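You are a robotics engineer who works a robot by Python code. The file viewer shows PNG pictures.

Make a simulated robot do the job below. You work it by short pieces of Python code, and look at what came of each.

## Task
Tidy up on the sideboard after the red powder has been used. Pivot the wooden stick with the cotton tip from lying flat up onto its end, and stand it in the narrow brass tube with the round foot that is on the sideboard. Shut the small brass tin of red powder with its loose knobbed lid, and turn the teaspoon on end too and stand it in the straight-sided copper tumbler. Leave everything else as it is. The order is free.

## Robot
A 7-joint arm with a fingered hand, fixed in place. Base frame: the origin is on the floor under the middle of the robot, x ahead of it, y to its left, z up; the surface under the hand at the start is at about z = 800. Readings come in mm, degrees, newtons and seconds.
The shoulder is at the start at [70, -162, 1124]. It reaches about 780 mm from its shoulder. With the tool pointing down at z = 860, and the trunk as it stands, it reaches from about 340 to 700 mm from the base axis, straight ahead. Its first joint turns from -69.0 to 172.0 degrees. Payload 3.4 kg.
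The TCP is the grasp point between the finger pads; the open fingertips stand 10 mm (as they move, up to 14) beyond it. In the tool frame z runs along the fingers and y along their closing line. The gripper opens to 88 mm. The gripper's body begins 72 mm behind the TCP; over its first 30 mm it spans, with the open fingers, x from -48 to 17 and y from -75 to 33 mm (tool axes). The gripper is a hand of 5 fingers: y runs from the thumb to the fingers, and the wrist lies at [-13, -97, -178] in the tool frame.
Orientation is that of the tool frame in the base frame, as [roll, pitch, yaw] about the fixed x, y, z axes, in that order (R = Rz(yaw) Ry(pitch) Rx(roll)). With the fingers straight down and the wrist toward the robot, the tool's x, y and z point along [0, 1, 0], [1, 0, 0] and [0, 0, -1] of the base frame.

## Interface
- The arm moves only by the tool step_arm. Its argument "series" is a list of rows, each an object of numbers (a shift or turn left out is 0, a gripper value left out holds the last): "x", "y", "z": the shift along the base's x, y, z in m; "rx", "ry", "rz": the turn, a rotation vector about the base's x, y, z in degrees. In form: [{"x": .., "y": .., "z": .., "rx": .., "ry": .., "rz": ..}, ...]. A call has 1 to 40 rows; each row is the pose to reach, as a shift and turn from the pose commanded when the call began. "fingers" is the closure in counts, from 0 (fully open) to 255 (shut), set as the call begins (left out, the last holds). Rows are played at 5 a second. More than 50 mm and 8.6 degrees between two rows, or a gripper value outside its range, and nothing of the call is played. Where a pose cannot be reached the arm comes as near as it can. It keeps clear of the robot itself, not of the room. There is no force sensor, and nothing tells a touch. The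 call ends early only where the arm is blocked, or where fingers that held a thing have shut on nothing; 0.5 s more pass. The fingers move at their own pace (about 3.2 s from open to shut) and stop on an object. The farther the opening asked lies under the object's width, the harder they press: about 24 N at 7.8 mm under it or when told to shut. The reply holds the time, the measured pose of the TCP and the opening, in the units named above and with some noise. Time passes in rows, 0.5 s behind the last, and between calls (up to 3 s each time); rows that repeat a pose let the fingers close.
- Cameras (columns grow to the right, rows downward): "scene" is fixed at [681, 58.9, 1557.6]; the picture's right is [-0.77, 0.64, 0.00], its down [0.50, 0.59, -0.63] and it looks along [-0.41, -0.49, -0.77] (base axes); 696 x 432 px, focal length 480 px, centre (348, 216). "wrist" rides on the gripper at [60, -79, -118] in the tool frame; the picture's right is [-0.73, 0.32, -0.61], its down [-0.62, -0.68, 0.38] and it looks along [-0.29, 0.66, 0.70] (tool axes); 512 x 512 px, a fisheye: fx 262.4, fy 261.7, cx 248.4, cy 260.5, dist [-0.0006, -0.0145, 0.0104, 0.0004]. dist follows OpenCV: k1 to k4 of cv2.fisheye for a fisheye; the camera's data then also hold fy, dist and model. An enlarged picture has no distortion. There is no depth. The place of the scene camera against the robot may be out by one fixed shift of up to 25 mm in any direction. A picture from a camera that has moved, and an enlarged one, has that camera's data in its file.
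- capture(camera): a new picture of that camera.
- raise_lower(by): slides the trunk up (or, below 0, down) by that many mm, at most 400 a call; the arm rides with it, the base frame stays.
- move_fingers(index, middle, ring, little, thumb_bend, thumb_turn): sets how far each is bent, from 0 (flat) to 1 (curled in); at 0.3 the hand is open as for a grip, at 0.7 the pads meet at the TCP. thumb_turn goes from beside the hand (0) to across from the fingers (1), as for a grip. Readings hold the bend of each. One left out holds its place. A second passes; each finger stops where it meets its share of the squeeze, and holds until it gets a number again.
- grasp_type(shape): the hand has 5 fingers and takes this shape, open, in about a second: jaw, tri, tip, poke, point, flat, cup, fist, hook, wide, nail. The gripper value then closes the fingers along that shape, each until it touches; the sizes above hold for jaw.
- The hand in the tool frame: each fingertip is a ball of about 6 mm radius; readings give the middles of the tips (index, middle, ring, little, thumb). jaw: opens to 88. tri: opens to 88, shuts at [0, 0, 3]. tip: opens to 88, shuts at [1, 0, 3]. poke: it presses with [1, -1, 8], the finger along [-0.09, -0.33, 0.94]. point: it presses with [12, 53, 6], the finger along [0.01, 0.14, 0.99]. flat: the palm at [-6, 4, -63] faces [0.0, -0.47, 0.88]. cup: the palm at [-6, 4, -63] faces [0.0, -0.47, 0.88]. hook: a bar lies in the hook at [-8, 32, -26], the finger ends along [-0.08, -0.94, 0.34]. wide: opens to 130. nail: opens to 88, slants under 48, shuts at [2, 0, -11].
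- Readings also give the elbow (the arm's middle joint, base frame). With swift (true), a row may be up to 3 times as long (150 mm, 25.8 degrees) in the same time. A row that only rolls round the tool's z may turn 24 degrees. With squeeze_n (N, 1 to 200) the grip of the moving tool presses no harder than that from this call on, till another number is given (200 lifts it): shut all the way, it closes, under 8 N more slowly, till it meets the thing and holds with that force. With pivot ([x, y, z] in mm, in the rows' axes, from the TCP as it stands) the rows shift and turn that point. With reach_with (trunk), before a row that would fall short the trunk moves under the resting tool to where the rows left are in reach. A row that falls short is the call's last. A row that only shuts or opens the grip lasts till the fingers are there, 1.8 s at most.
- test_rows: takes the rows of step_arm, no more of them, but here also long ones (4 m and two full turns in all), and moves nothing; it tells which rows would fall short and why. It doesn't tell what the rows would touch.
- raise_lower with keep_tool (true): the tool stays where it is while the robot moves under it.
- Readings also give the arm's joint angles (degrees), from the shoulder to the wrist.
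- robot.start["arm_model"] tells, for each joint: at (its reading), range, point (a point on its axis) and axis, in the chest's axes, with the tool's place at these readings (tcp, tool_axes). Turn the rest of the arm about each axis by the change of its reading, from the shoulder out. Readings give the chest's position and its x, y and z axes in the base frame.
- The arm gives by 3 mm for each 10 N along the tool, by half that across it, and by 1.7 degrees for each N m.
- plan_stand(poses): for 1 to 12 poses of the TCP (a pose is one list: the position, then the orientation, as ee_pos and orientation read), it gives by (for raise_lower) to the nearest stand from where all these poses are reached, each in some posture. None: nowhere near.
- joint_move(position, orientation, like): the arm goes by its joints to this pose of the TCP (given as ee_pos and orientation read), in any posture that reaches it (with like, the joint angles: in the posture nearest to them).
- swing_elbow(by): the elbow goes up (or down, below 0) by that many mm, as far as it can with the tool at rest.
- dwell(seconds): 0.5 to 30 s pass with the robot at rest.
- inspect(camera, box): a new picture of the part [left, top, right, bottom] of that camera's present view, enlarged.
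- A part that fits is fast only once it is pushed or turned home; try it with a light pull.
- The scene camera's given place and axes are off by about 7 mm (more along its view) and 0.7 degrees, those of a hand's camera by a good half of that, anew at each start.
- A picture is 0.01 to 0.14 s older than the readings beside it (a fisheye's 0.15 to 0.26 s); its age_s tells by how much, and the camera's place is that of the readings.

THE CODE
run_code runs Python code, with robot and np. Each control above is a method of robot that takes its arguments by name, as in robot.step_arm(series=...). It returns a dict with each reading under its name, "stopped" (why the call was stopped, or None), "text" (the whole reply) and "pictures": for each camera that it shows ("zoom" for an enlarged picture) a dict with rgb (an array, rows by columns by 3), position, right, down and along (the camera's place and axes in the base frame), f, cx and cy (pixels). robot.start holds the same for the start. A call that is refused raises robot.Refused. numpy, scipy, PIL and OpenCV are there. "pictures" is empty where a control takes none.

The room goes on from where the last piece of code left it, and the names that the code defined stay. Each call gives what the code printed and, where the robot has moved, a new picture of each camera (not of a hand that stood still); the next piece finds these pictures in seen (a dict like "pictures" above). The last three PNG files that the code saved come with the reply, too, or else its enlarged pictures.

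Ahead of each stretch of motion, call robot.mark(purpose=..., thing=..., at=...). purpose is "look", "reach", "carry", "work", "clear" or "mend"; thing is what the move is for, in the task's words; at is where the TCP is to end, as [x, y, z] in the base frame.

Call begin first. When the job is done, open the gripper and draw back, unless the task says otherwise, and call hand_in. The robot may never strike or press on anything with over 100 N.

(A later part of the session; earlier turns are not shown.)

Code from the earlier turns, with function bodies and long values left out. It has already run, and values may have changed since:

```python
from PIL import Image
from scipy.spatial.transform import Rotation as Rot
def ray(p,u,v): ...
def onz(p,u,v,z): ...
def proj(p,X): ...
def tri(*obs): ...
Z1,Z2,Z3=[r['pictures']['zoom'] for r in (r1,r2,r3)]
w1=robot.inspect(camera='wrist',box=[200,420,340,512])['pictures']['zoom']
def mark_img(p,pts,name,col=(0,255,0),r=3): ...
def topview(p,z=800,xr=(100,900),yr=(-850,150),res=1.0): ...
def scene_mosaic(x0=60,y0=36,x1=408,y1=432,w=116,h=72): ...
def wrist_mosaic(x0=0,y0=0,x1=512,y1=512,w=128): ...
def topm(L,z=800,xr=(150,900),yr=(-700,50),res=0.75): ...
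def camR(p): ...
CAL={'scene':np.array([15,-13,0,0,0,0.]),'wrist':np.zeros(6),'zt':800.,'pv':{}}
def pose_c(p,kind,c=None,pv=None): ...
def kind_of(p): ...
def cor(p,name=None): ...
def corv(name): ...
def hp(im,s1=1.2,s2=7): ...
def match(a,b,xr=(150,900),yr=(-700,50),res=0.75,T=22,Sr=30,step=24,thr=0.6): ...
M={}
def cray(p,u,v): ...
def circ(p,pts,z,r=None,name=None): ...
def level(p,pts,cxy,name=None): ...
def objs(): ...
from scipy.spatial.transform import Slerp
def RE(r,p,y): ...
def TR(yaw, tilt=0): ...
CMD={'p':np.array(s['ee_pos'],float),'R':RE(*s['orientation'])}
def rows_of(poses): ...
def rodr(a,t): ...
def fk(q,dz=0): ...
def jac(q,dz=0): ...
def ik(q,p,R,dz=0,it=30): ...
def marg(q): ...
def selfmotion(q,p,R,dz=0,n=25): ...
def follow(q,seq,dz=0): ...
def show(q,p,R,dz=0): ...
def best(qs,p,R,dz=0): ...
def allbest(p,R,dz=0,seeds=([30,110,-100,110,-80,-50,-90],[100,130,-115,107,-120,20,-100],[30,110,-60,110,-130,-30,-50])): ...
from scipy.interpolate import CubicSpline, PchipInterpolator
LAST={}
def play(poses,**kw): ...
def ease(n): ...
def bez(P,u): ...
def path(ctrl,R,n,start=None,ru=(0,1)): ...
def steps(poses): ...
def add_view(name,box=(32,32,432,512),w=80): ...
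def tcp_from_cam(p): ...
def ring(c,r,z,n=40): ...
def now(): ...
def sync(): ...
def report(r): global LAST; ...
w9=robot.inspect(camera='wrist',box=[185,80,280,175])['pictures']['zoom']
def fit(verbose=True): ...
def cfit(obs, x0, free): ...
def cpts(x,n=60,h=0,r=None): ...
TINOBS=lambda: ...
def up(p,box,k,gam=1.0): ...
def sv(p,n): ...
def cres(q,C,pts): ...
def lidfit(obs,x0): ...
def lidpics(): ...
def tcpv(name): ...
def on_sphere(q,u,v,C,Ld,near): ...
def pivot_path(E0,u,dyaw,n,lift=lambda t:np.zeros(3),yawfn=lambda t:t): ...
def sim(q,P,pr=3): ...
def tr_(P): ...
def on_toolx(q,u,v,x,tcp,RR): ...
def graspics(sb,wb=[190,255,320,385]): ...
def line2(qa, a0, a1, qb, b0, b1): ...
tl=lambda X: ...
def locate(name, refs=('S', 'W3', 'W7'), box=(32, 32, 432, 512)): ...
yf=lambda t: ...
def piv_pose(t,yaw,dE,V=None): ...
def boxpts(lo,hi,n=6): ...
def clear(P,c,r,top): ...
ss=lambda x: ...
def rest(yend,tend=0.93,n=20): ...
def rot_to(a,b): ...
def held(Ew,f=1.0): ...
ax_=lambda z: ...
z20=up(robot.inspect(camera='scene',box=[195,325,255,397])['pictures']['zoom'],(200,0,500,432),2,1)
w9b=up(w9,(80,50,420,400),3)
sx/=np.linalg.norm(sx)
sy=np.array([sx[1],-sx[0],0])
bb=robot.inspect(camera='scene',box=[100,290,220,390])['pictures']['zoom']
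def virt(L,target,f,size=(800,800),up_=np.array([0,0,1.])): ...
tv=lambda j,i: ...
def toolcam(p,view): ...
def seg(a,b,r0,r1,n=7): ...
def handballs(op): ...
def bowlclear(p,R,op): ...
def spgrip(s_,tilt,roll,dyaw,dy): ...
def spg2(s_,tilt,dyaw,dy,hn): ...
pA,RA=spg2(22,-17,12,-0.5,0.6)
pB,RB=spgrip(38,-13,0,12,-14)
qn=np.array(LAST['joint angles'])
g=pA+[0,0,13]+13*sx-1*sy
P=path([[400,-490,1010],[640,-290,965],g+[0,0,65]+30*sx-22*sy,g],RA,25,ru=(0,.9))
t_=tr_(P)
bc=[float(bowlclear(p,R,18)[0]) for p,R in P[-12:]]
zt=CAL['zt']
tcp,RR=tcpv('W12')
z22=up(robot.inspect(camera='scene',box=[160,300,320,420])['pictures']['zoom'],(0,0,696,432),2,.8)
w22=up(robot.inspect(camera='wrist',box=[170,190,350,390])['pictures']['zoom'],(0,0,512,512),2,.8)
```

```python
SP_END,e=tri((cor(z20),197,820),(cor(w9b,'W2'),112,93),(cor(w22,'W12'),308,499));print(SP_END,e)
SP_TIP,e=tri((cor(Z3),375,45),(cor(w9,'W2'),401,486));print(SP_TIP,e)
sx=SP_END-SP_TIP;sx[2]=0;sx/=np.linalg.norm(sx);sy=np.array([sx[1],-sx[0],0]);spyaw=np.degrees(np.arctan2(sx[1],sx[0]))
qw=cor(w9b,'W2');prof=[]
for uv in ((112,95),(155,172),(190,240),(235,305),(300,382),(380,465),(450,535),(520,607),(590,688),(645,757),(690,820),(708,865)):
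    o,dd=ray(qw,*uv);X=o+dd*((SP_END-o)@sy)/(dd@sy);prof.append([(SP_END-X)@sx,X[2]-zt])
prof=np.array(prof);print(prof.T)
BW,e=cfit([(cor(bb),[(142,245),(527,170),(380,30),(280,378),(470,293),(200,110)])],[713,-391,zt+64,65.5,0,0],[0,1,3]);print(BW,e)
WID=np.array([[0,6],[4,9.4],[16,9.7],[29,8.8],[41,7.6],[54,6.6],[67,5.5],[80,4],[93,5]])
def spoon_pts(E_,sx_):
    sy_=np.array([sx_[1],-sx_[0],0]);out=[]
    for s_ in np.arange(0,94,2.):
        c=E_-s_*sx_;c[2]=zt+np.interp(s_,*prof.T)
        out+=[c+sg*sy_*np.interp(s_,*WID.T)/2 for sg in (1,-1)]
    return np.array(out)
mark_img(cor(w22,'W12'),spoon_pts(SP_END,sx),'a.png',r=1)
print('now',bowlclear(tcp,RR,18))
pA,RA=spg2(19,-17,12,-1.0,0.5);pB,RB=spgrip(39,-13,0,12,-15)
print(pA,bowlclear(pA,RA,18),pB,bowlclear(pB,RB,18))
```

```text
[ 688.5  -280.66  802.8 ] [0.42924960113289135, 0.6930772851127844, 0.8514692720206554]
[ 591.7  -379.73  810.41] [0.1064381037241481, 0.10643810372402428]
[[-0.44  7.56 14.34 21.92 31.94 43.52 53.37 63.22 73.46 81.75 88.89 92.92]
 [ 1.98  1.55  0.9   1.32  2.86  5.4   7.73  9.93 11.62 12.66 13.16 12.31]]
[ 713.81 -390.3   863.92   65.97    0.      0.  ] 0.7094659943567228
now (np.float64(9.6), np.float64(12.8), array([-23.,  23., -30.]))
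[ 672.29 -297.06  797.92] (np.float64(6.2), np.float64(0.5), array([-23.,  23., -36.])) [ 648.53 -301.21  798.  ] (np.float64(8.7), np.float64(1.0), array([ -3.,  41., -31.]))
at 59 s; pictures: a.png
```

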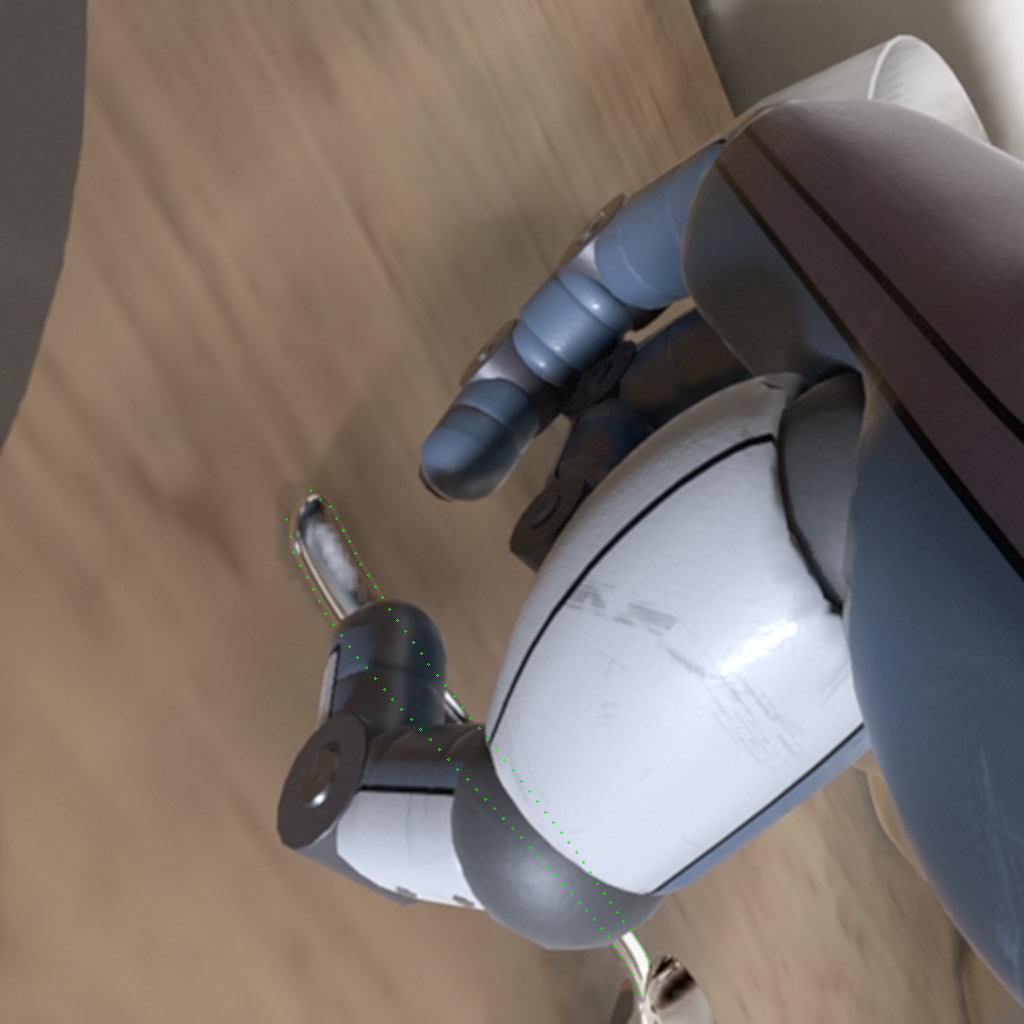

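```python
CMD['p']=tcp.copy()
pM,RM=spg2(24,-16,12,-7,0.6)
K=[(tcp,CMD['R']),(pA+[0,0,5]+3*sx,RA),(pA,RA),(pM,RM),(pB,RB)];ks=[0,.25,.42,.62,1]
cs=PchipInterpolator(ks,[k[0] for k in K]);sl=Slerp(ks,Rot.concatenate([k[1] for k in K]))
P=[(cs(w),sl(w)) for w in 0.5*ease(12)+0.5*np.arange(1,13)/12]
bc=np.array([bowlclear(p,R,18)[:2] for p,R in P]);t_=tr_(P);print(t_,steps(P),bc.T)
assert t_.startswith('every') and bc[:,0].min()>5.5
r=play(P)
tcp,RR=locate('W13',refs=('S','W12','W1'),box=(32,112,432,512));print(tcp,RR.as_euler('xyz',degrees=True),bowlclear(tcp,RR,18))
def sppics():
    z=up(robot.inspect(camera='scene',box=[160,300,320,420])['pictures']['zoom'],(0,0,696,432),2,.8);sv(z,'a.png')
    w=up(robot.inspect(camera='wrist',box=[175,250,335,410])['pictures']['zoom'],(0,0,512,512),2,.8);sv(w,'b.png');return z,w
z23,w23=sppics()
```

```text
every row is in reach (np.float64(4.589749393565464), np.float64(0.7428788986354763)) [[ 8.8  7.9  7.1  6.4  6.1  7.2  9.3 10.4 10.1  9.6  9.1  8.7]
 [11.3  9.3  6.9  3.9  0.7  0.6  0.6  0.7  0.8  0.9  0.9  1. ]]
t 62.3; ee_pos [648.1, -299.7, 798.9]; orientation [-179.9, 13.0, 57.5]; opening 17.9; bend [0.71, 0.93, 0.95, 0.96, 0.5, 1.0]; fingertips [[2.6, 14.4, -9.8], [-7.1, -2.4, -40.3], [-22.2, -5.2, -47.1], [-31.1, -7.6, -51.9], [1.6, -15.2, -10.9]]; joint angles [75.7, 31.1, -94.4, 54.0, -134.2, 66.4, -113.4]; elbow [337.5, -296.7, 1054.2]; chest position [1.0, -1.9, 1125.0]; 
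  stopped None | cmd [ 648.53 -301.21  798.  ] err [-0.43  1.51  0.9 ] [ 0.05  0.08 -0.19]
W13 [ 626.5 -186.8  898.5] [ 626.5 -186.8  898.5] [ 664.1 -169.7  903.7]
197 [ 0.41 -0.22  1.23  0.05 -0.05 -0.04]
[ 647.6  -300.9   799.24] [179.91  13.02  57.4 ] (np.float64(8.8), np.float64(2.2), array([ -3.,  41., -31.]))
at 62 s; pictures: scene, wrist, a.png, b.png
```

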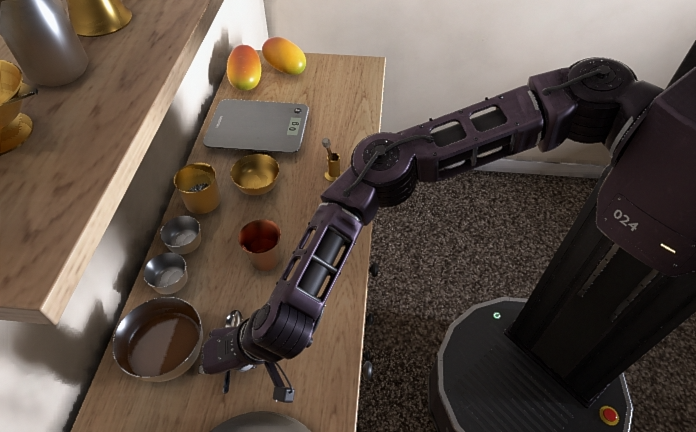

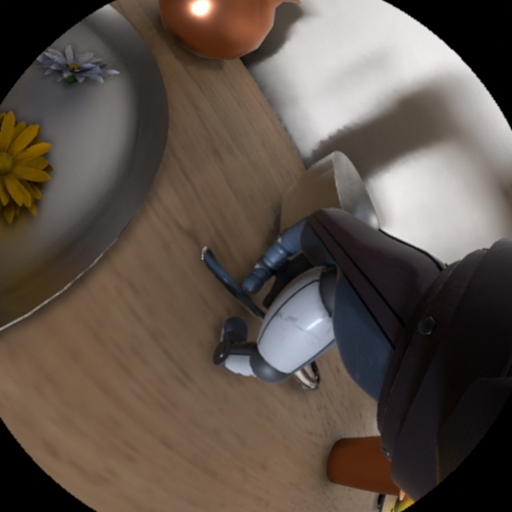

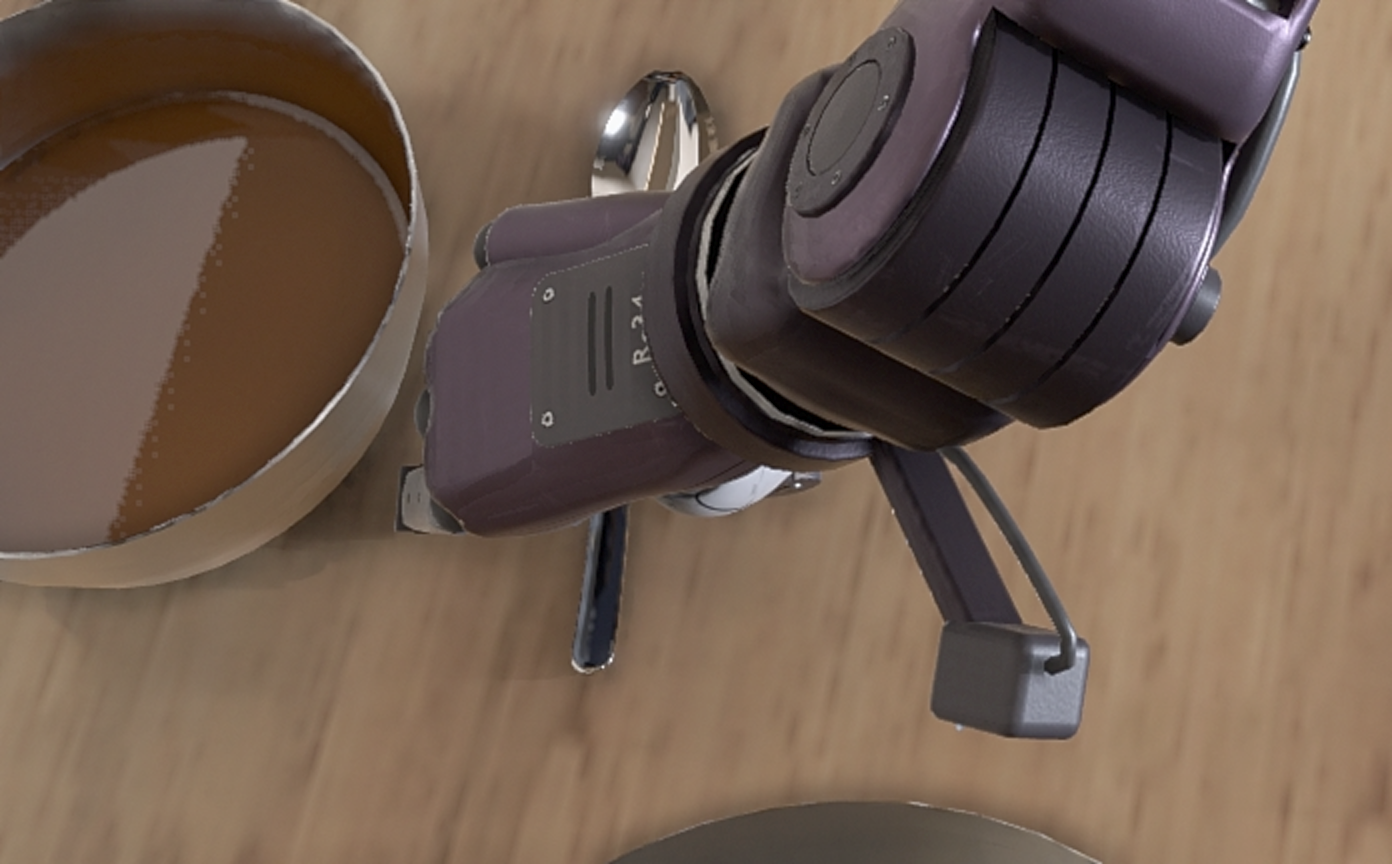

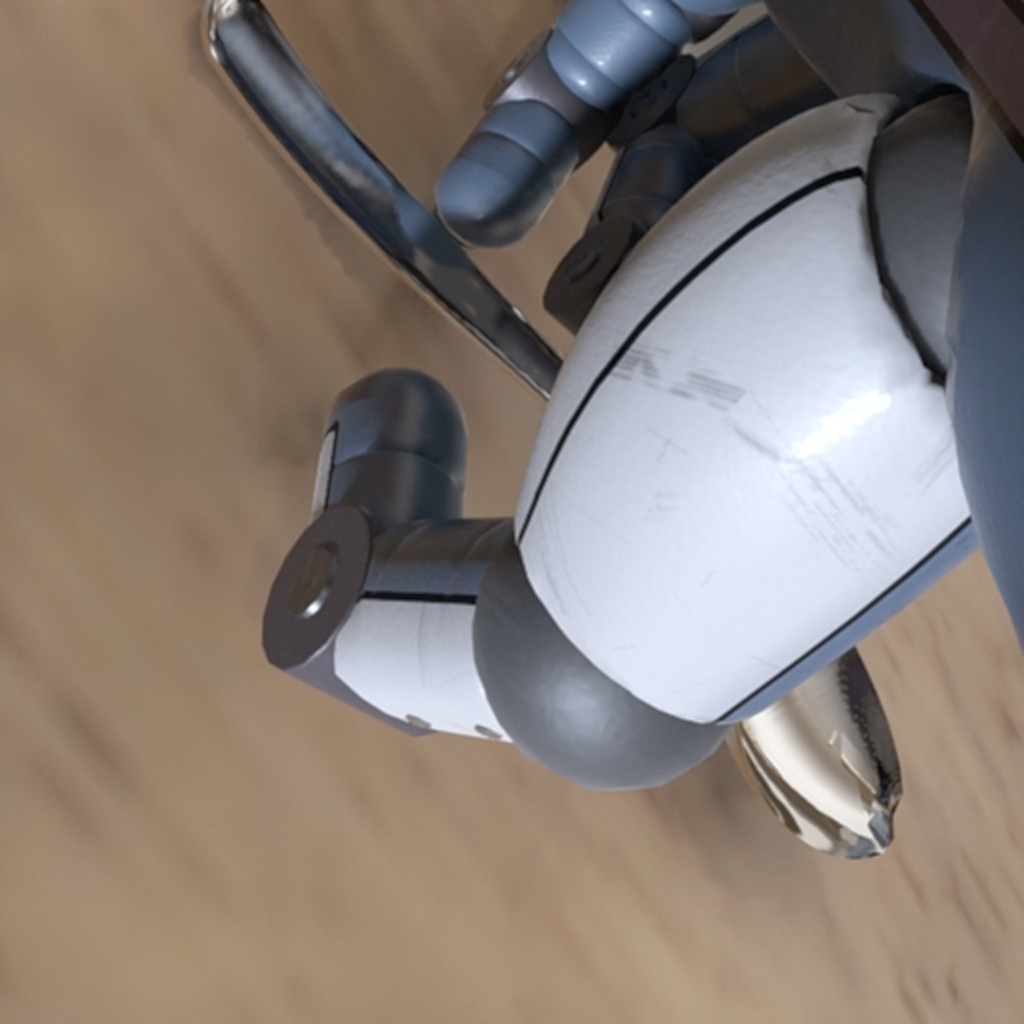

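```python
qs,qw=cor(z23),cor(w23,'W13')
E2=onz(qs,591,671,zt+2.4);T2=onz(qs,664,72,zt+10.5);sx2=E2-T2;sx2[2]=0;print(np.linalg.norm(sx2));sx2/=np.linalg.norm(sx2);sy2=np.array([sx2[1],-sx2[0],0]);print(E2,T2,np.degrees(np.arctan2(sx2[1],sx2[0])))
mark_img(qw,spoon_pts(E2,sx2),'a.png',r=1)
for uv in ((283,100),(352,188),(418,252),(484,317),(548,375)):
    o,dd=ray(qw,*uv);X=o+dd*((E2-o)@sy2)/(dd@sy2);print(round((E2-X)@sx2,1),round(X[2]-zt,1),tl(X))
w24=robot.inspect(camera='wrist',box=[222,265,278,321])['pictures']['zoom'];sv(up(w24,(0,0,512,512),2,.7),'b.png')
```

```text
138.0246277766677
[ 677.67 -272.66  802.32] [ 592.2  -381.04  810.42] 51.74072978770509
12.2 1.3 [26.71  8.93 -8.23]
24.5 1.4 [14.78  7.72 -5.53]
34.3 3.4 [ 4.76  6.74 -5.31]
44.6 5.4 [-5.68  5.73 -4.95]
54.2 7.9 [-15.55   4.78  -5.23]
at 62 s; pictures: a.png, b.png
```

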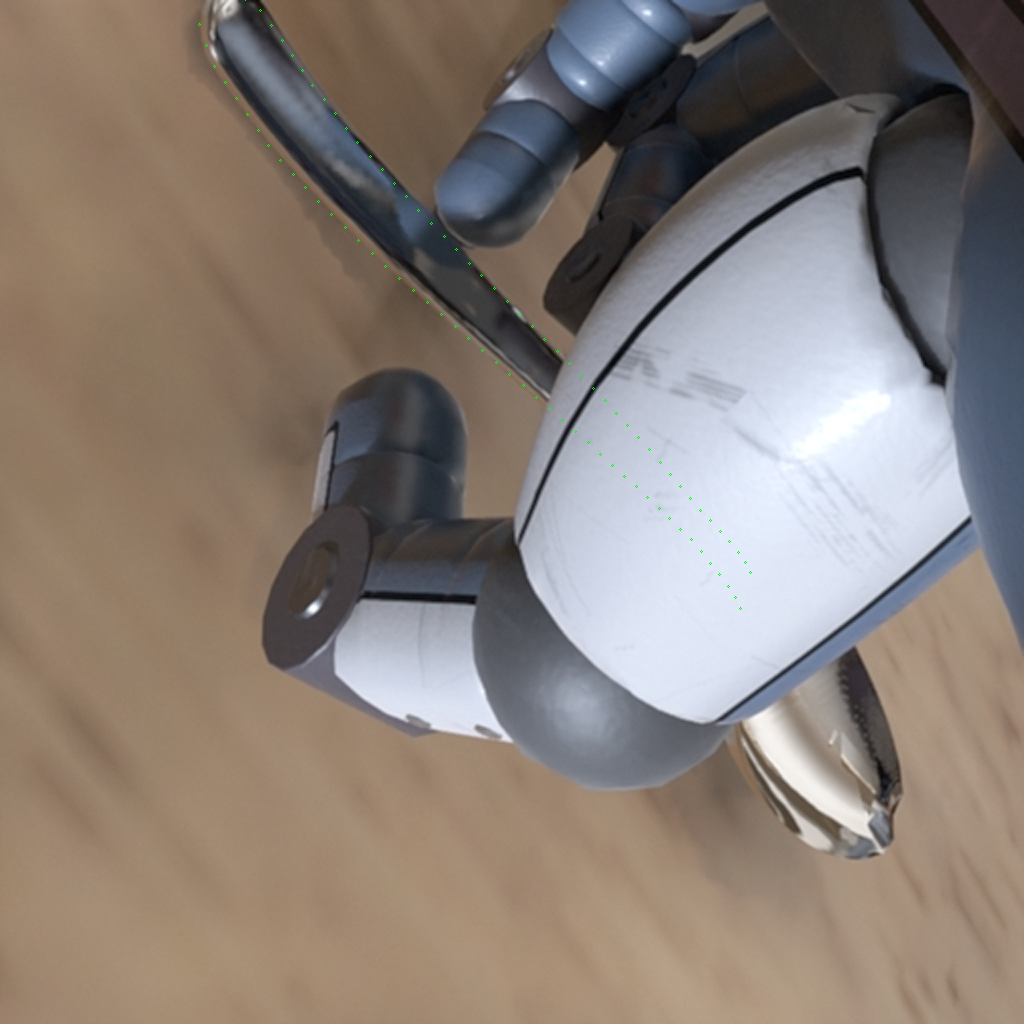

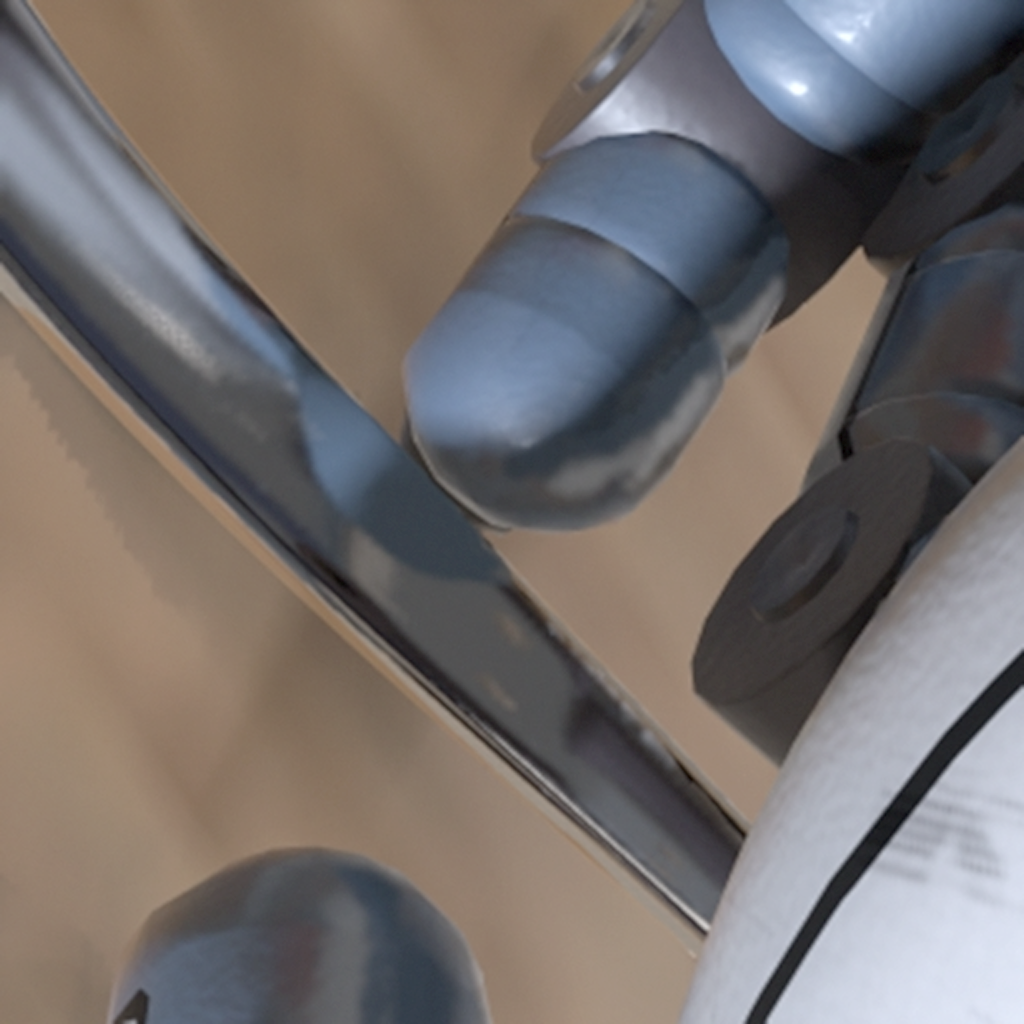

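```python
g=CMD['p']-4*sx2+[0,0,-1.4]-0.5*sy2
r=play([(g,CMD['R'])]*2,fingers=216)
tcp,RR=locate('W14',refs=('S','W12','W13'),box=(32,112,432,512));print(tcp,RR.as_euler('xyz',degrees=True),bowlclear(tcp,RR,13.5))
z24,w25=sppics()
```

```text
t 63.3; ee_pos [644.3, -302.8, 797.5]; orientation [-179.9, 13.1, 57.5]; opening 15.0; bend [0.74, 0.95, 0.97, 0.98, 0.5, 1.0]; fingertips [[4.0, 11.4, -12.4], [-7.4, -2.7, -43.0], [-21.3, -5.4, -49.8], [-30.2, -7.2, -54.0], [1.7, -11.5, -12.5]]; joint angles [75.5, 32.0, -94.5, 55.1, -134.5, 66.4, -112.9]; elbow [339.6, -299.8, 1052.6]; chest position [1.1, -1.8, 1125.0]; 
  stopped None | cmd [ 645.66 -304.04  796.6 ] err [-1.36  1.24  0.9 ] [-0.03  0.14 -0.19]
W14 [ 623.2 -189.5  897.8] [ 623.2 -189.5  897.8] [ 626.5 -186.8  898.5]
272 [ 0.52 -0.45 -0.22  0.03 -0.11  0.  ]
[ 644.3  -303.9   797.14] [179.93  13.08  57.39] (np.float64(9.9), np.float64(0.1), array([ -3.,  39., -30.]))
at 63 s; pictures: scene, wrist, a.png, b.png
```

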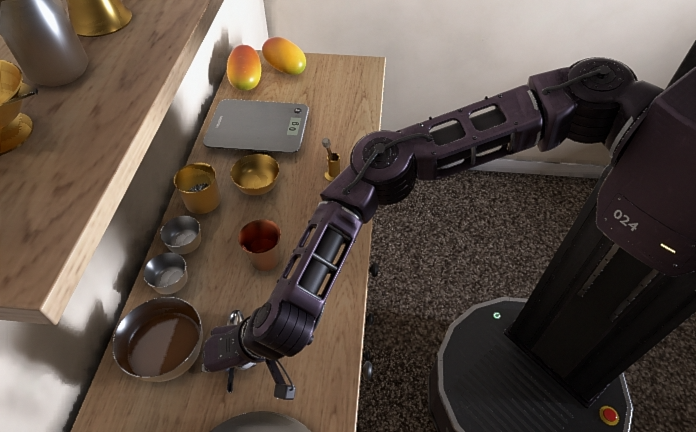

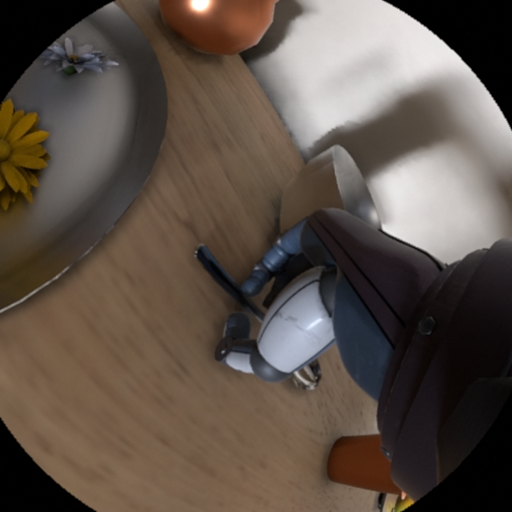

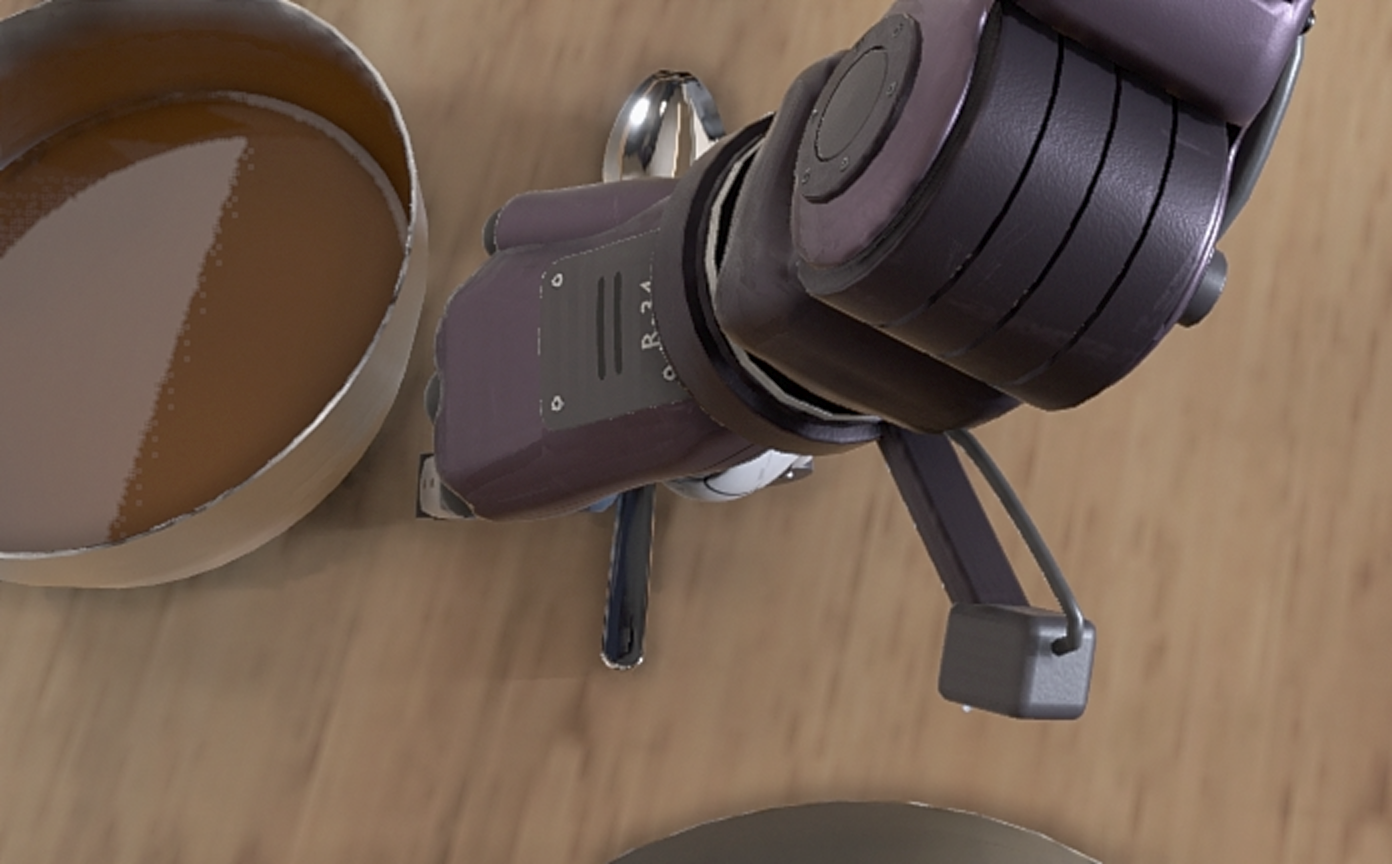

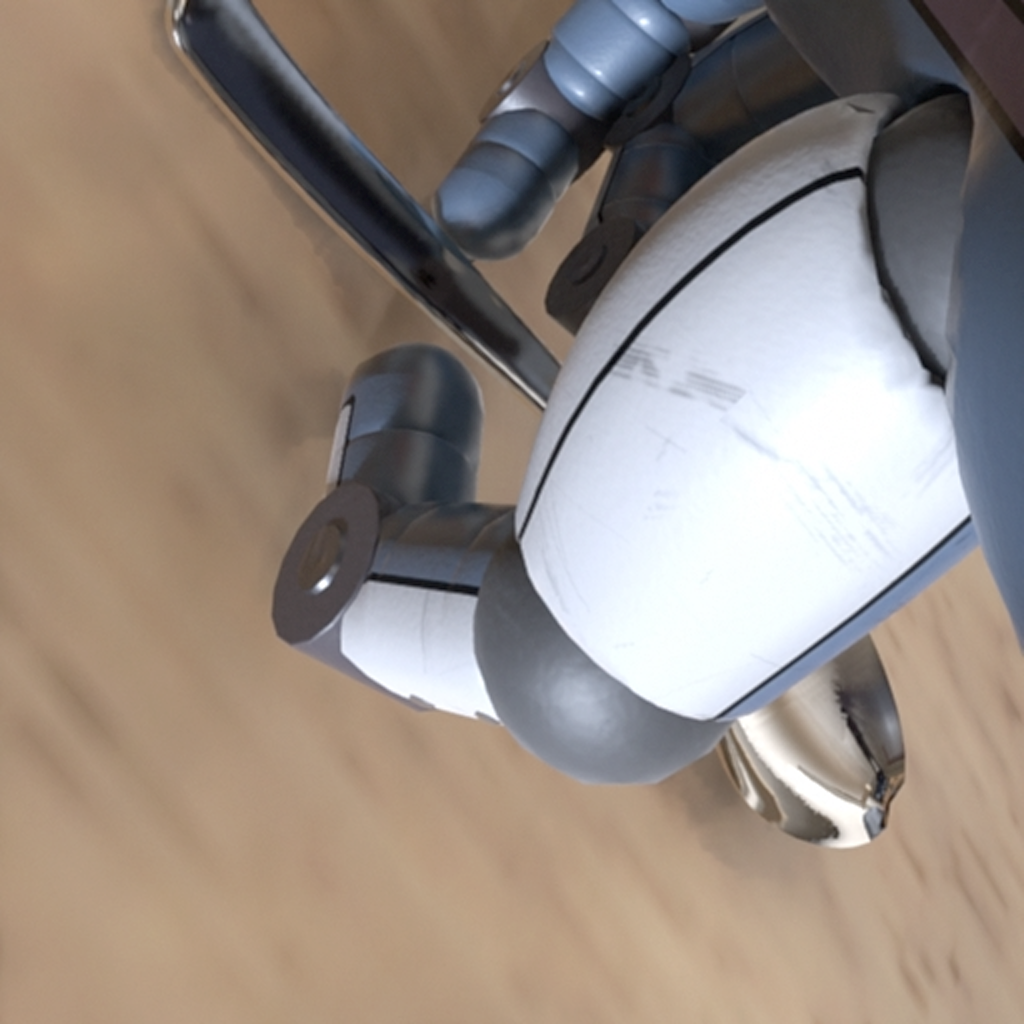

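```python
r=play([(CMD['p'],CMD['R'])]*2,fingers=255,squeeze_n=5)
tcp,RR=locate('W15',refs=('S','W12','W13'),box=(32,112,432,512));print(tcp,RR.as_euler('xyz',degrees=True))
def sppics(sb=[160,300,320,420]):
    z=up(robot.inspect(camera='scene',box=sb)['pictures']['zoom'],(0,0,696,432),2,.8);sv(z,'a.png')
    w=up(robot.inspect(camera='wrist',box=[165,232,345,412])['pictures']['zoom'],(0,0,512,512),2,.8);sv(w,'b.png');return z,w
z25,w26=sppics()
```

```text
t 64.9; ee_pos [644.0, -302.6, 797.4]; orientation [-179.9, 13.0, 57.5]; opening 4.3; bend [0.75, 0.99, 0.99, 1.0, 0.5, 1.0]; fingertips [[2.6, 6.9, -11.8], [-6.4, -2.8, -47.4], [-21.3, -5.9, -51.0], [-29.6, -7.6, -56.2], [2.0, -8.8, -11.6]]; joint angles [75.5, 32.0, -94.5, 55.1, -134.4, 66.4, -112.9]; elbow [339.6, -299.8, 1052.6]; chest position [0.9, -1.7, 1125.1]; 
  stopped None | cmd [ 645.66 -304.04  796.6 ] err [-1.66  1.44  0.8 ] [ 0.05  0.08 -0.19]
W15 [ 623.2 -189.3  898.3] [ 623.2 -189.3  898.3] [ 623.2 -189.5  897.8]
265 [ 0.62 -0.35 -0.06  0.06 -0.08  0.01]
[ 644.39 -303.51  797.7 ] [179.96  13.03  57.39]
at 65 s; pictures: scene, wrist, a.png, b.png
```

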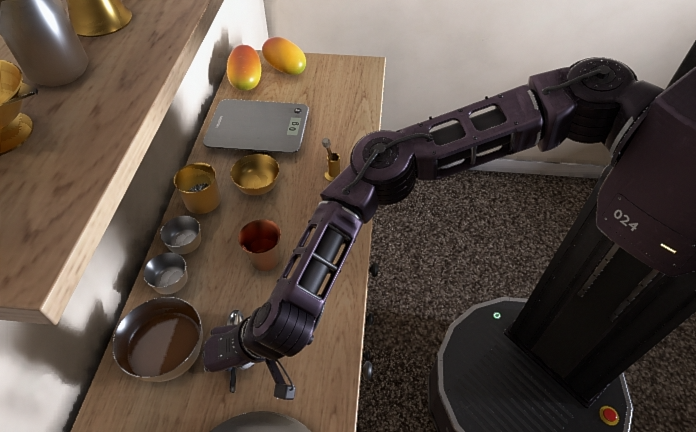

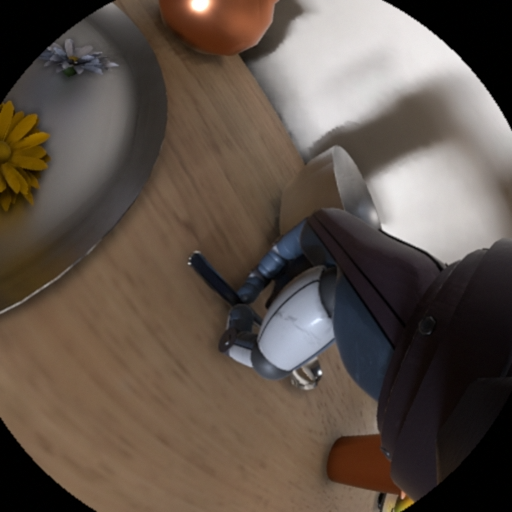

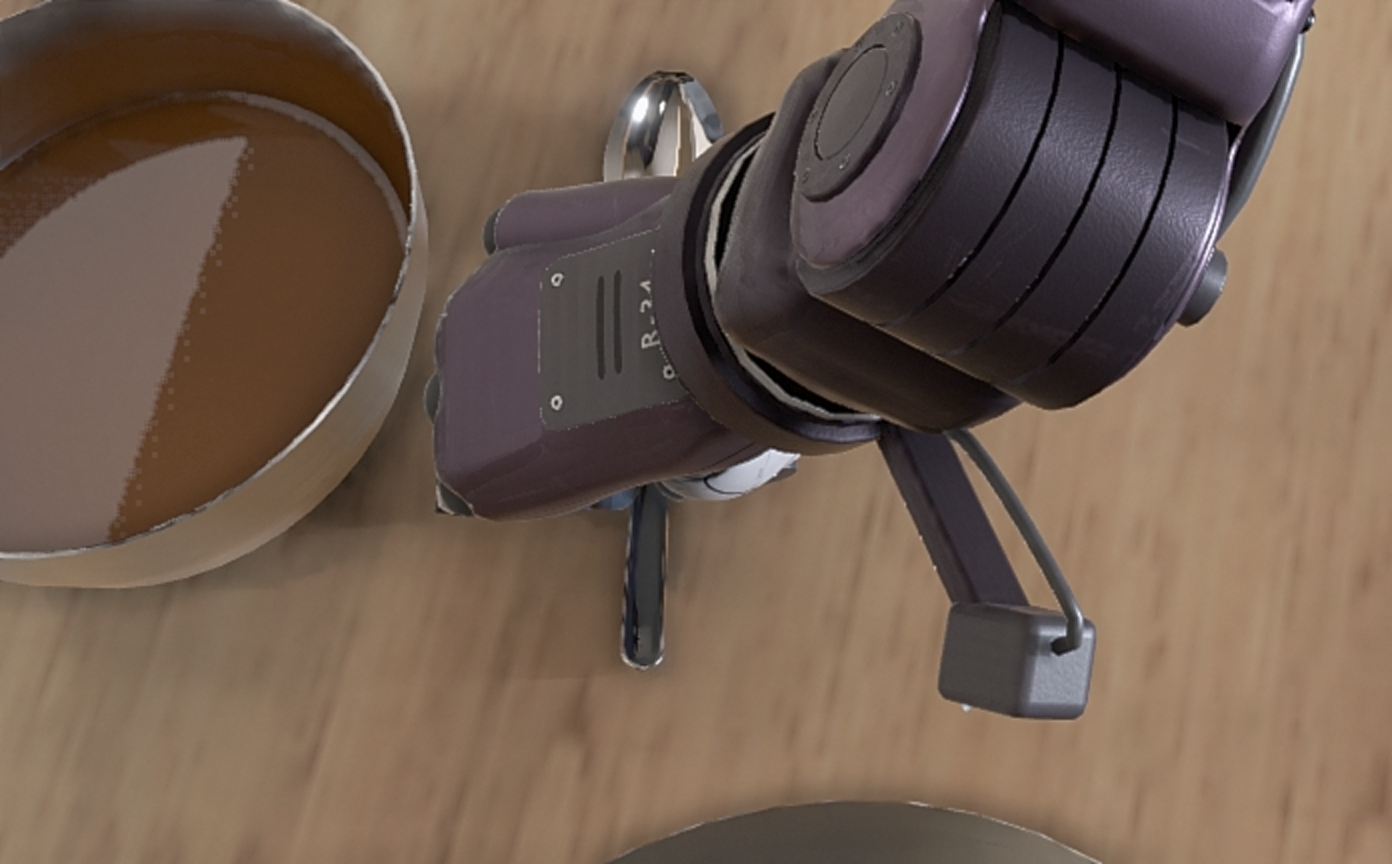

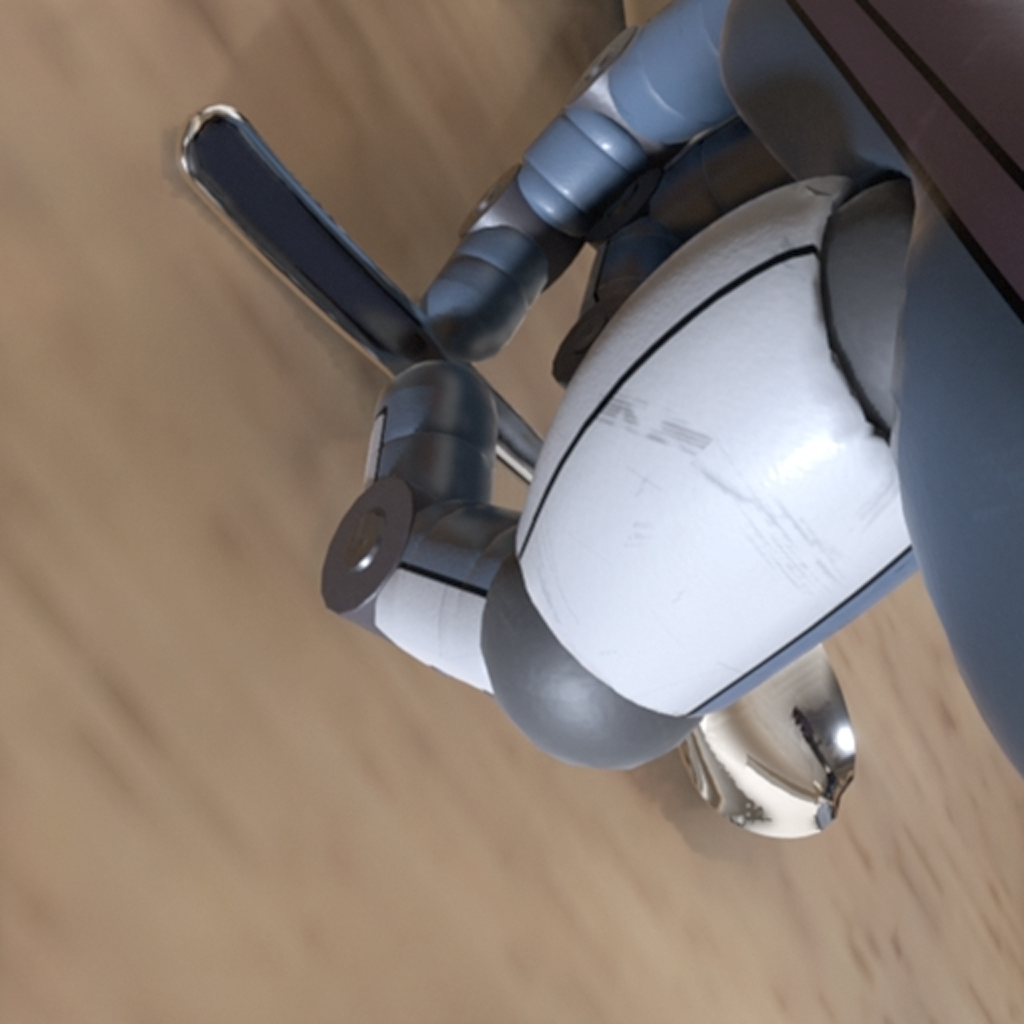

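```python
qs,qw=cor(z25),cor(w26,'W15')
Es,e1=tri((qs,642,667),(qw,196,116));Ts,e2=tri((qs,668,72),(qw,835,803));print(Es,e1,Ts,e2,np.linalg.norm(Es-Ts),tl(Es),tl(Ts))
us=(Es-Ts)/np.linalg.norm(Es-Ts)
SPV=dict(E=Ts,u=us,tcp=tcp,p=CMD['p'].copy(),R=CMD['R'])
TUM,e=cfit([(cor(Z2),[(100,160),(304,138),(210,69),(195,232),(135,98),(275,200)]),(cor(w1,'W0'),[(322,155),(405,170),(360,73),(368,251)])],[492,-442,872,36.7,0,0],[0,1,2,3]);print('tumbler',TUM,e)
qn=np.array(LAST['joint angles'])
def sp_path(yend,ymid,ws):
    tend=(93.4-18)/93.4;fh=np.array([np.cos(np.radians(57.4+yend)),np.sin(np.radians(57.4+yend)),0])
    goal=TUM[:3]-2*fh+[0,0,16];D=goal-Ts;out=[]
    for w in ws:
        t=tend*np.sin(np.pi/2*min(1,w/.9))
        dE=D*[1,1,0]*ss((w-.3)/.7)+np.array([0,0,D[2]*ss((w-.05)/.72)])-22*sy*np.sin(np.pi*min(1,w/.8))**1
        out.append(piv_pose(t,yend*w+ymid*np.sin(np.pi*w),dE,SPV))
    return out
for yend,ymid in ((-15,0),(-15,-10),(-10,-15),(-20,-10)):
    P=sp_path(yend,ymid,ease(26));Pd=P+[(P[-1][0]-[0,0,40],P[-1][1]),(P[-1][0]-[0,0,80],P[-1][1])]
    print(yend,ymid,tr_(Pd),steps(P),'bowl',min(bowlclear(p,R,5)[0] for p,R in P),'tumbler',clear(P,TUM,37,873));Q=sim(qn,Pd,pr=4)
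```

```text
[ 669.01 -265.4   804.27] [0.2650161858897761, 0.2650161858896623] [ 590.48 -381.73  807.98] [0.6663351832696189, 0.6663351832698999] 140.40645634300614 [ 42.71   0.21 -16.63] [-94.82  -3.27  11.4 ]
tumbler [ 493.78 -440.62  876.02   36.6     0.      0.  ] 0.7553267841934472
-15 0 would fall short: row 27, 28 (row 27: joint 5 at its end (1 is at the shoulder); short by 16.0 mm and 0.0 degrees; another posture of the arm reaches the last pose; with reach_with the robot looks for a place from which the rows are in reach) (np.float64(22.504933030705402), np.float64(6.003990605166751)) bowl 10.2 tumbler 70.6
  max step [ 5.  4. 10.  4. 37.  5. 36.] min marg -56
     [  76.   32.  -94.   55. -134.   66. -113.] [ 338. -301. 1052.]
     [  76.   38.  -92.   62. -134.   63. -109.] [ 324. -328. 1057.]
     [  74.   51.  -85.   79. -132.   55.  -98.] [ 278. -385. 1068.]
     [  70.   67.  -78.   93. -130.   40.  -86.] [ 209. -436. 1081.]
     [  65.   83.  -75.  100. -129.   21.  -75.] [ 131. -465. 1103.]
     [  62.   91.  -76.  102. -139.   11.  -60.] [  92. -471. 1119.]
     [  63.   93.  -79.  103. -148.   12.  -51.] [  83. -471. 1123.]
     [  61.   87.  -91.   97. -220.   13.   19.] [ 108. -469. 1102.]
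-15 -10 would fall short: row 27, 28 (row 27: joint 5 at its end (1 is at the shoulder); short by 16.0 mm and 0.0 degrees; another posture of the arm reaches the last pose; with reach_with the robot looks for a place from which the rows are in reach) (np.float64(22.597445504247066), np.float64(6.215227414526329)) bowl 3.4 tumbler 70.8
  max step [ 5.  5. 10.  4. 36.  5. 35.] min marg -55
     [  76.   32.  -94.   55. -134.   66. -113.] [ 338. -301. 1052.]
     [  76.   37.  -92.   60. -133.   64. -108.] [ 327. -323. 1057.]
     [  75.   49.  -85.   76. -134.   58.  -92.] [ 287. -376. 1066.]
     [  70.   65.  -77.   93. -140.   48.  -72.] [ 218. -430. 1077.]
     [  63.   82.  -73.  104. -147.   31.  -55.] [ 135. -464. 1100.]
     [  60.   91.  -74.  104. -154.   16.  -44.] [  93. -471. 1119.]
     [  59.   93.  -74.  104. -151.   12.  -47.] [  83. -471. 1124.]
     [  57.   87.  -86.   97. -219.   12.   18.] [ 107. -469. 1102.]
-10 -15 would fall short: row 28 (row 28: joint 5 at its end (1 is at the shoulder); short by 42.0 mm and 0.0 degrees; another posture of the arm reaches the last pose; with reach_with the robot looks for a place from which the rows are in reach) (np.float64(22.59970095444949), np.float64(6.31506772794621)) bowl 1.1 tumbler 70.8
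  max step [29.  5. 35.  5. 81.  6. 79.] min marg -93
     [  76.   32.  -94.   55. -134.   66. -113.] [ 338. -301. 1052.]
     [  76.   36.  -92.   60. -133.   64. -108.] [ 328. -321. 1056.]
     [  75.   48.  -85.   75. -135.   60.  -91.] [ 289. -374. 1066.]
     [  70.   65.  -77.   94. -142.   50.  -69.] [ 221. -428. 1076.]
     [  64.   82.  -73.  104. -148.   32.  -53.] [ 136. -464. 1100.]
     [  60.   91.  -75.  103. -147.   13.  -52.] [  92. -471. 1119.]
     [  54.   93.  -70.  101. -122.    7.  -78.] [  84. -471. 1125.]
     [  77.   87. -108.   94. -257.    9.   55.] [ 110. -468. 1105.]
-20 -10 would fall short: row 27, 28 (row 27: joint 3, 5 at its end (1 is at the shoulder); short by 12.0 mm and 0.0 degrees; another posture of the arm reaches the last pose; with reach_with the robot looks for a place from which the rows are in reach) (np.float64(22.643527049952954), np.float64(6.296697630195099)) bowl 2.3 tumbler 70.7
  max step [ 4.  5.  6.  5. 22.  4. 21.] min marg -40
     [  76.   32.  -94.   55. -134.   66. -113.] [ 338. -301. 1052.]
     [  76.   37.  -92.   60. -133.   64. -108.] [ 327. -322. 1057.]
     [  75.   49.  -85.   76. -134.   59.  -91.] [ 288. -375. 1066.]
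     [  70.   65.  -77.   94. -141.   50.  -69.] [ 221. -429. 1076.]
     [  63.   82.  -73.  105. -151.   35.  -50.] [ 138. -463. 1099.]
     [  59.   91.  -74.  106. -161.   23.  -36.] [  94. -471. 1119.]
     [  59.   93.  -74.  106. -161.   19.  -35.] [  84. -471. 1124.]
     [  53.   87.  -83.  100. -204.   19.    5.] [ 107. -468. 1100.]
at 65 s; pictures: scene, wrist
```

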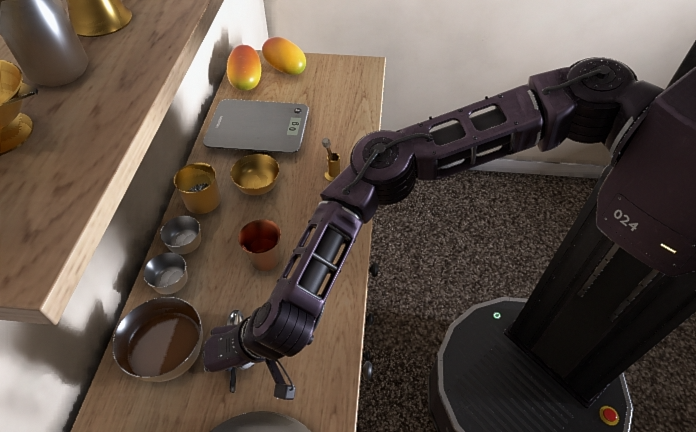

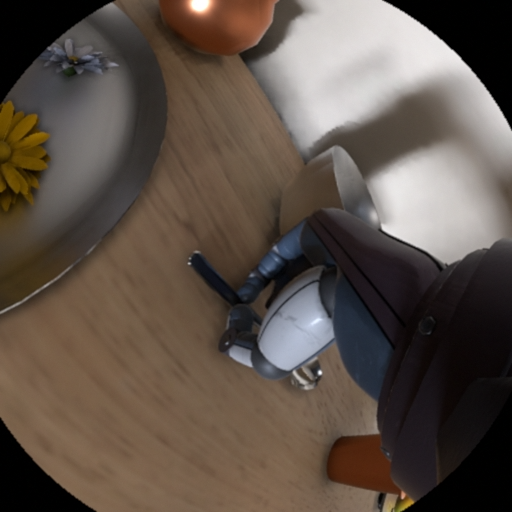

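```python
v3=virt(corv('W3'),[493,-441,840],1300,(700,700));v4=virt(corv('W7'),[493,-441,840],2200,(700,700))
pts=np.vstack([cpts(TUM),ring(TUM,26.4,zt)])
mark_img(v3,pts,'a.png',r=1);mark_img(v4,pts,'b.png',r=1);mark_img(cor(Z2),pts,'c.png',r=1)
ANG=np.degrees(np.arccos(us[2]));print(ANG)
def sp_path(yend,ymid,ws,lean=8):
    tend=(ANG-lean)/ANG;fh=np.array([np.cos(np.radians(56+yend)),np.sin(np.radians(56+yend)),0])
    goal=TUM[:3]-2*fh+[0,0,14];D=goal-Ts;out=[]
    for w in ws:
        t=tend*np.sin(np.pi/2*min(1,w/.95))
        dE=D*[1,1,0]*ss((w-.3)/.7)+np.array([0,0,D[2]*ss((w-.03)/.72)])-22*sy*np.sin(np.pi*min(1,w/.8))
        out.append(piv_pose(t,yend*w+ymid*np.sin(np.pi*w**1.5),dE,SPV))
    ins=[piv_pose((ANG-lean-(23-lean)*f)/ANG,yend,D+f*(np.array([TUM[0],TUM[1],807])+4*fh-goal),SPV) for f in np.linspace(0,1,7)[1:]]
    return out,ins
for yend,ymid in ((-5,-6),(0,-6),(0,-12),(5,-12)):
    P,ins=sp_path(yend,ymid,ease(26));Pd=P+ins
    print(yend,ymid,tr_(Pd),steps(P),'bowl',min(bowlclear(p,R,5)[0] for p,R in P));Q=sim(qn,Pd,pr=4)
```

```text
91.51298442018822
-5 -6 every row is in reach (np.float64(23.186458599658764), np.float64(6.548589227505535)) bowl 10.3
  max step [33.  5. 31.  4. 49.  6. 47.] min marg -33
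     [  76.   32.  -94.   55. -134.   66. -113.] [ 338. -301. 1052.]
     [  76.   38.  -92.   63. -133.   63. -109.] [ 322. -331. 1058.]
     [  74.   53.  -84.   80. -131.   53.  -98.] [ 273. -390. 1069.]
     [  69.   69.  -77.   94. -130.   35.  -83.] [ 198. -441. 1081.]
     [  60.   86.  -73.   99. -134.   11.  -67.] [ 119. -467. 1105.]
     [  15.   94.  -38.   96. -120.  -10.  -74.] [  91. -471. 1133.]
     [  10.   96.  -37.   94. -127.  -17.  -65.] [  90. -470. 1144.]
     [   5.   92.  -30.   94. -140.  -11.  -59.] [  95. -471. 1123.]
     [  50.   85.  -76.   92. -197.   -1.  -12.] [ 117. -467. 1093.]
0 -6 every row is in reach (np.float64(23.159002205406274), np.float64(6.513701879722782)) bowl 11.3
  max step [19.  5. 17.  4. 59.  7. 58.] min marg -49
     [  76.   32.  -94.   55. -134.   66. -113.] [ 338. -301. 1052.]
     [  76.   39.  -92.   64. -133.   63. -109.] [ 321. -332. 1058.]
     [  74.   53.  -84.   80. -131.   53.  -99.] [ 271. -392. 1069.]
     [  69.   70.  -77.   93. -127.   34.  -88.] [ 197. -442. 1082.]
     [  65.   86.  -79.   97. -108.    8.  -94.] [ 120. -467. 1107.]
     [  41.   92.  -62.   92.   23.   13. -220.] [  91. -471. 1120.]
     [  40.   93.  -62.   89.   21.   20. -218.] [  88. -471. 1123.]
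     [  39.   90.  -62.   89.   13.   17. -215.] [  97. -470. 1112.]
     [  46.   84.  -71.   89.  -12.    8. -200.] [ 118. -466. 1090.]
0 -12 would fall short: row 29 (row 29: joint 5 at its end (1 is at the shoulder); short by 13.0 mm and 2.0 degrees; another posture of the arm reaches the last pose; with reach_with the robot looks for a place from which the rows are in reach) (np.float64(23.215819831835066), np.float64(6.631648042067659)) bowl 9.9
  max step [  6.   5.   8.   4. 119.   6. 120.] min marg -204
     [  76.   32.  -94.   55. -134.   66. -113.] [ 338. -301. 1052.]
     [  76.   38.  -92.   63. -133.   63. -109.] [ 322. -331. 1058.]
     [  74.   53.  -84.   80. -132.   54.  -97.] [ 274. -389. 1068.]
     [  68.   69.  -76.   94. -134.   38.  -79.] [ 200. -440. 1080.]
     [  58.   86.  -71.  101. -146.   14.  -55.] [ 119. -467. 1104.]
     [  51.   92.  -72.   95. -321.    9.  125.] [  87. -471. 1121.]
     [  46.   93.  -68.   90. -339.   19.  142.] [  87. -471. 1122.]
     [  45.   90.  -68.   89. -347.   17.  145.] [  97. -470. 1112.]
     [  50.   84.  -75.   89. -368.    8.  157.] [ 119. -466. 1092.]
5 -12 would fall short: row 18 (row 18: the arm can't take that pose from this posture; short by 11.0 mm and 2.0 degrees; another posture of the arm reaches the last pose; with reach_with the robot looks for a place from which the rows are in reach) (np.float64(23.184882159190227), np.float64(6.578877912082488)) bowl 11.0
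  max step [ 22.   5.  20.   4. 106.   7. 105.] min marg -45
     [  76.   32.  -94.   55. -134.   66. -113.] [ 338. -301. 1052.]
     [  76.   39.  -92.   64. -133.   63. -109.] [ 321. -332. 1058.]
     [  74.   53.  -84.   80. -131.   53.  -98.] [ 272. -391. 1069.]
     [  69.   69.  -76.   94. -131.   36.  -83.] [ 198. -441. 1081.]
     [  61.   86.  -75.   99. -129.   10.  -72.] [ 119. -467. 1105.]
     [  41.   91.  -61.   91.   20.   15. -217.] [  92. -471. 1119.]
     [  40.   91.  -61.   85.   11.   27. -210.] [  94. -471. 1117.]
     [  40.   88.  -61.   85.    4.   24. -208.] [ 103. -469. 1106.]
     [  43.   83.  -66.   85.  -13.   16. -201.] [ 120. -465. 1086.]
at 65 s; pictures: scene, wrist, a.png, b.png, c.png
```

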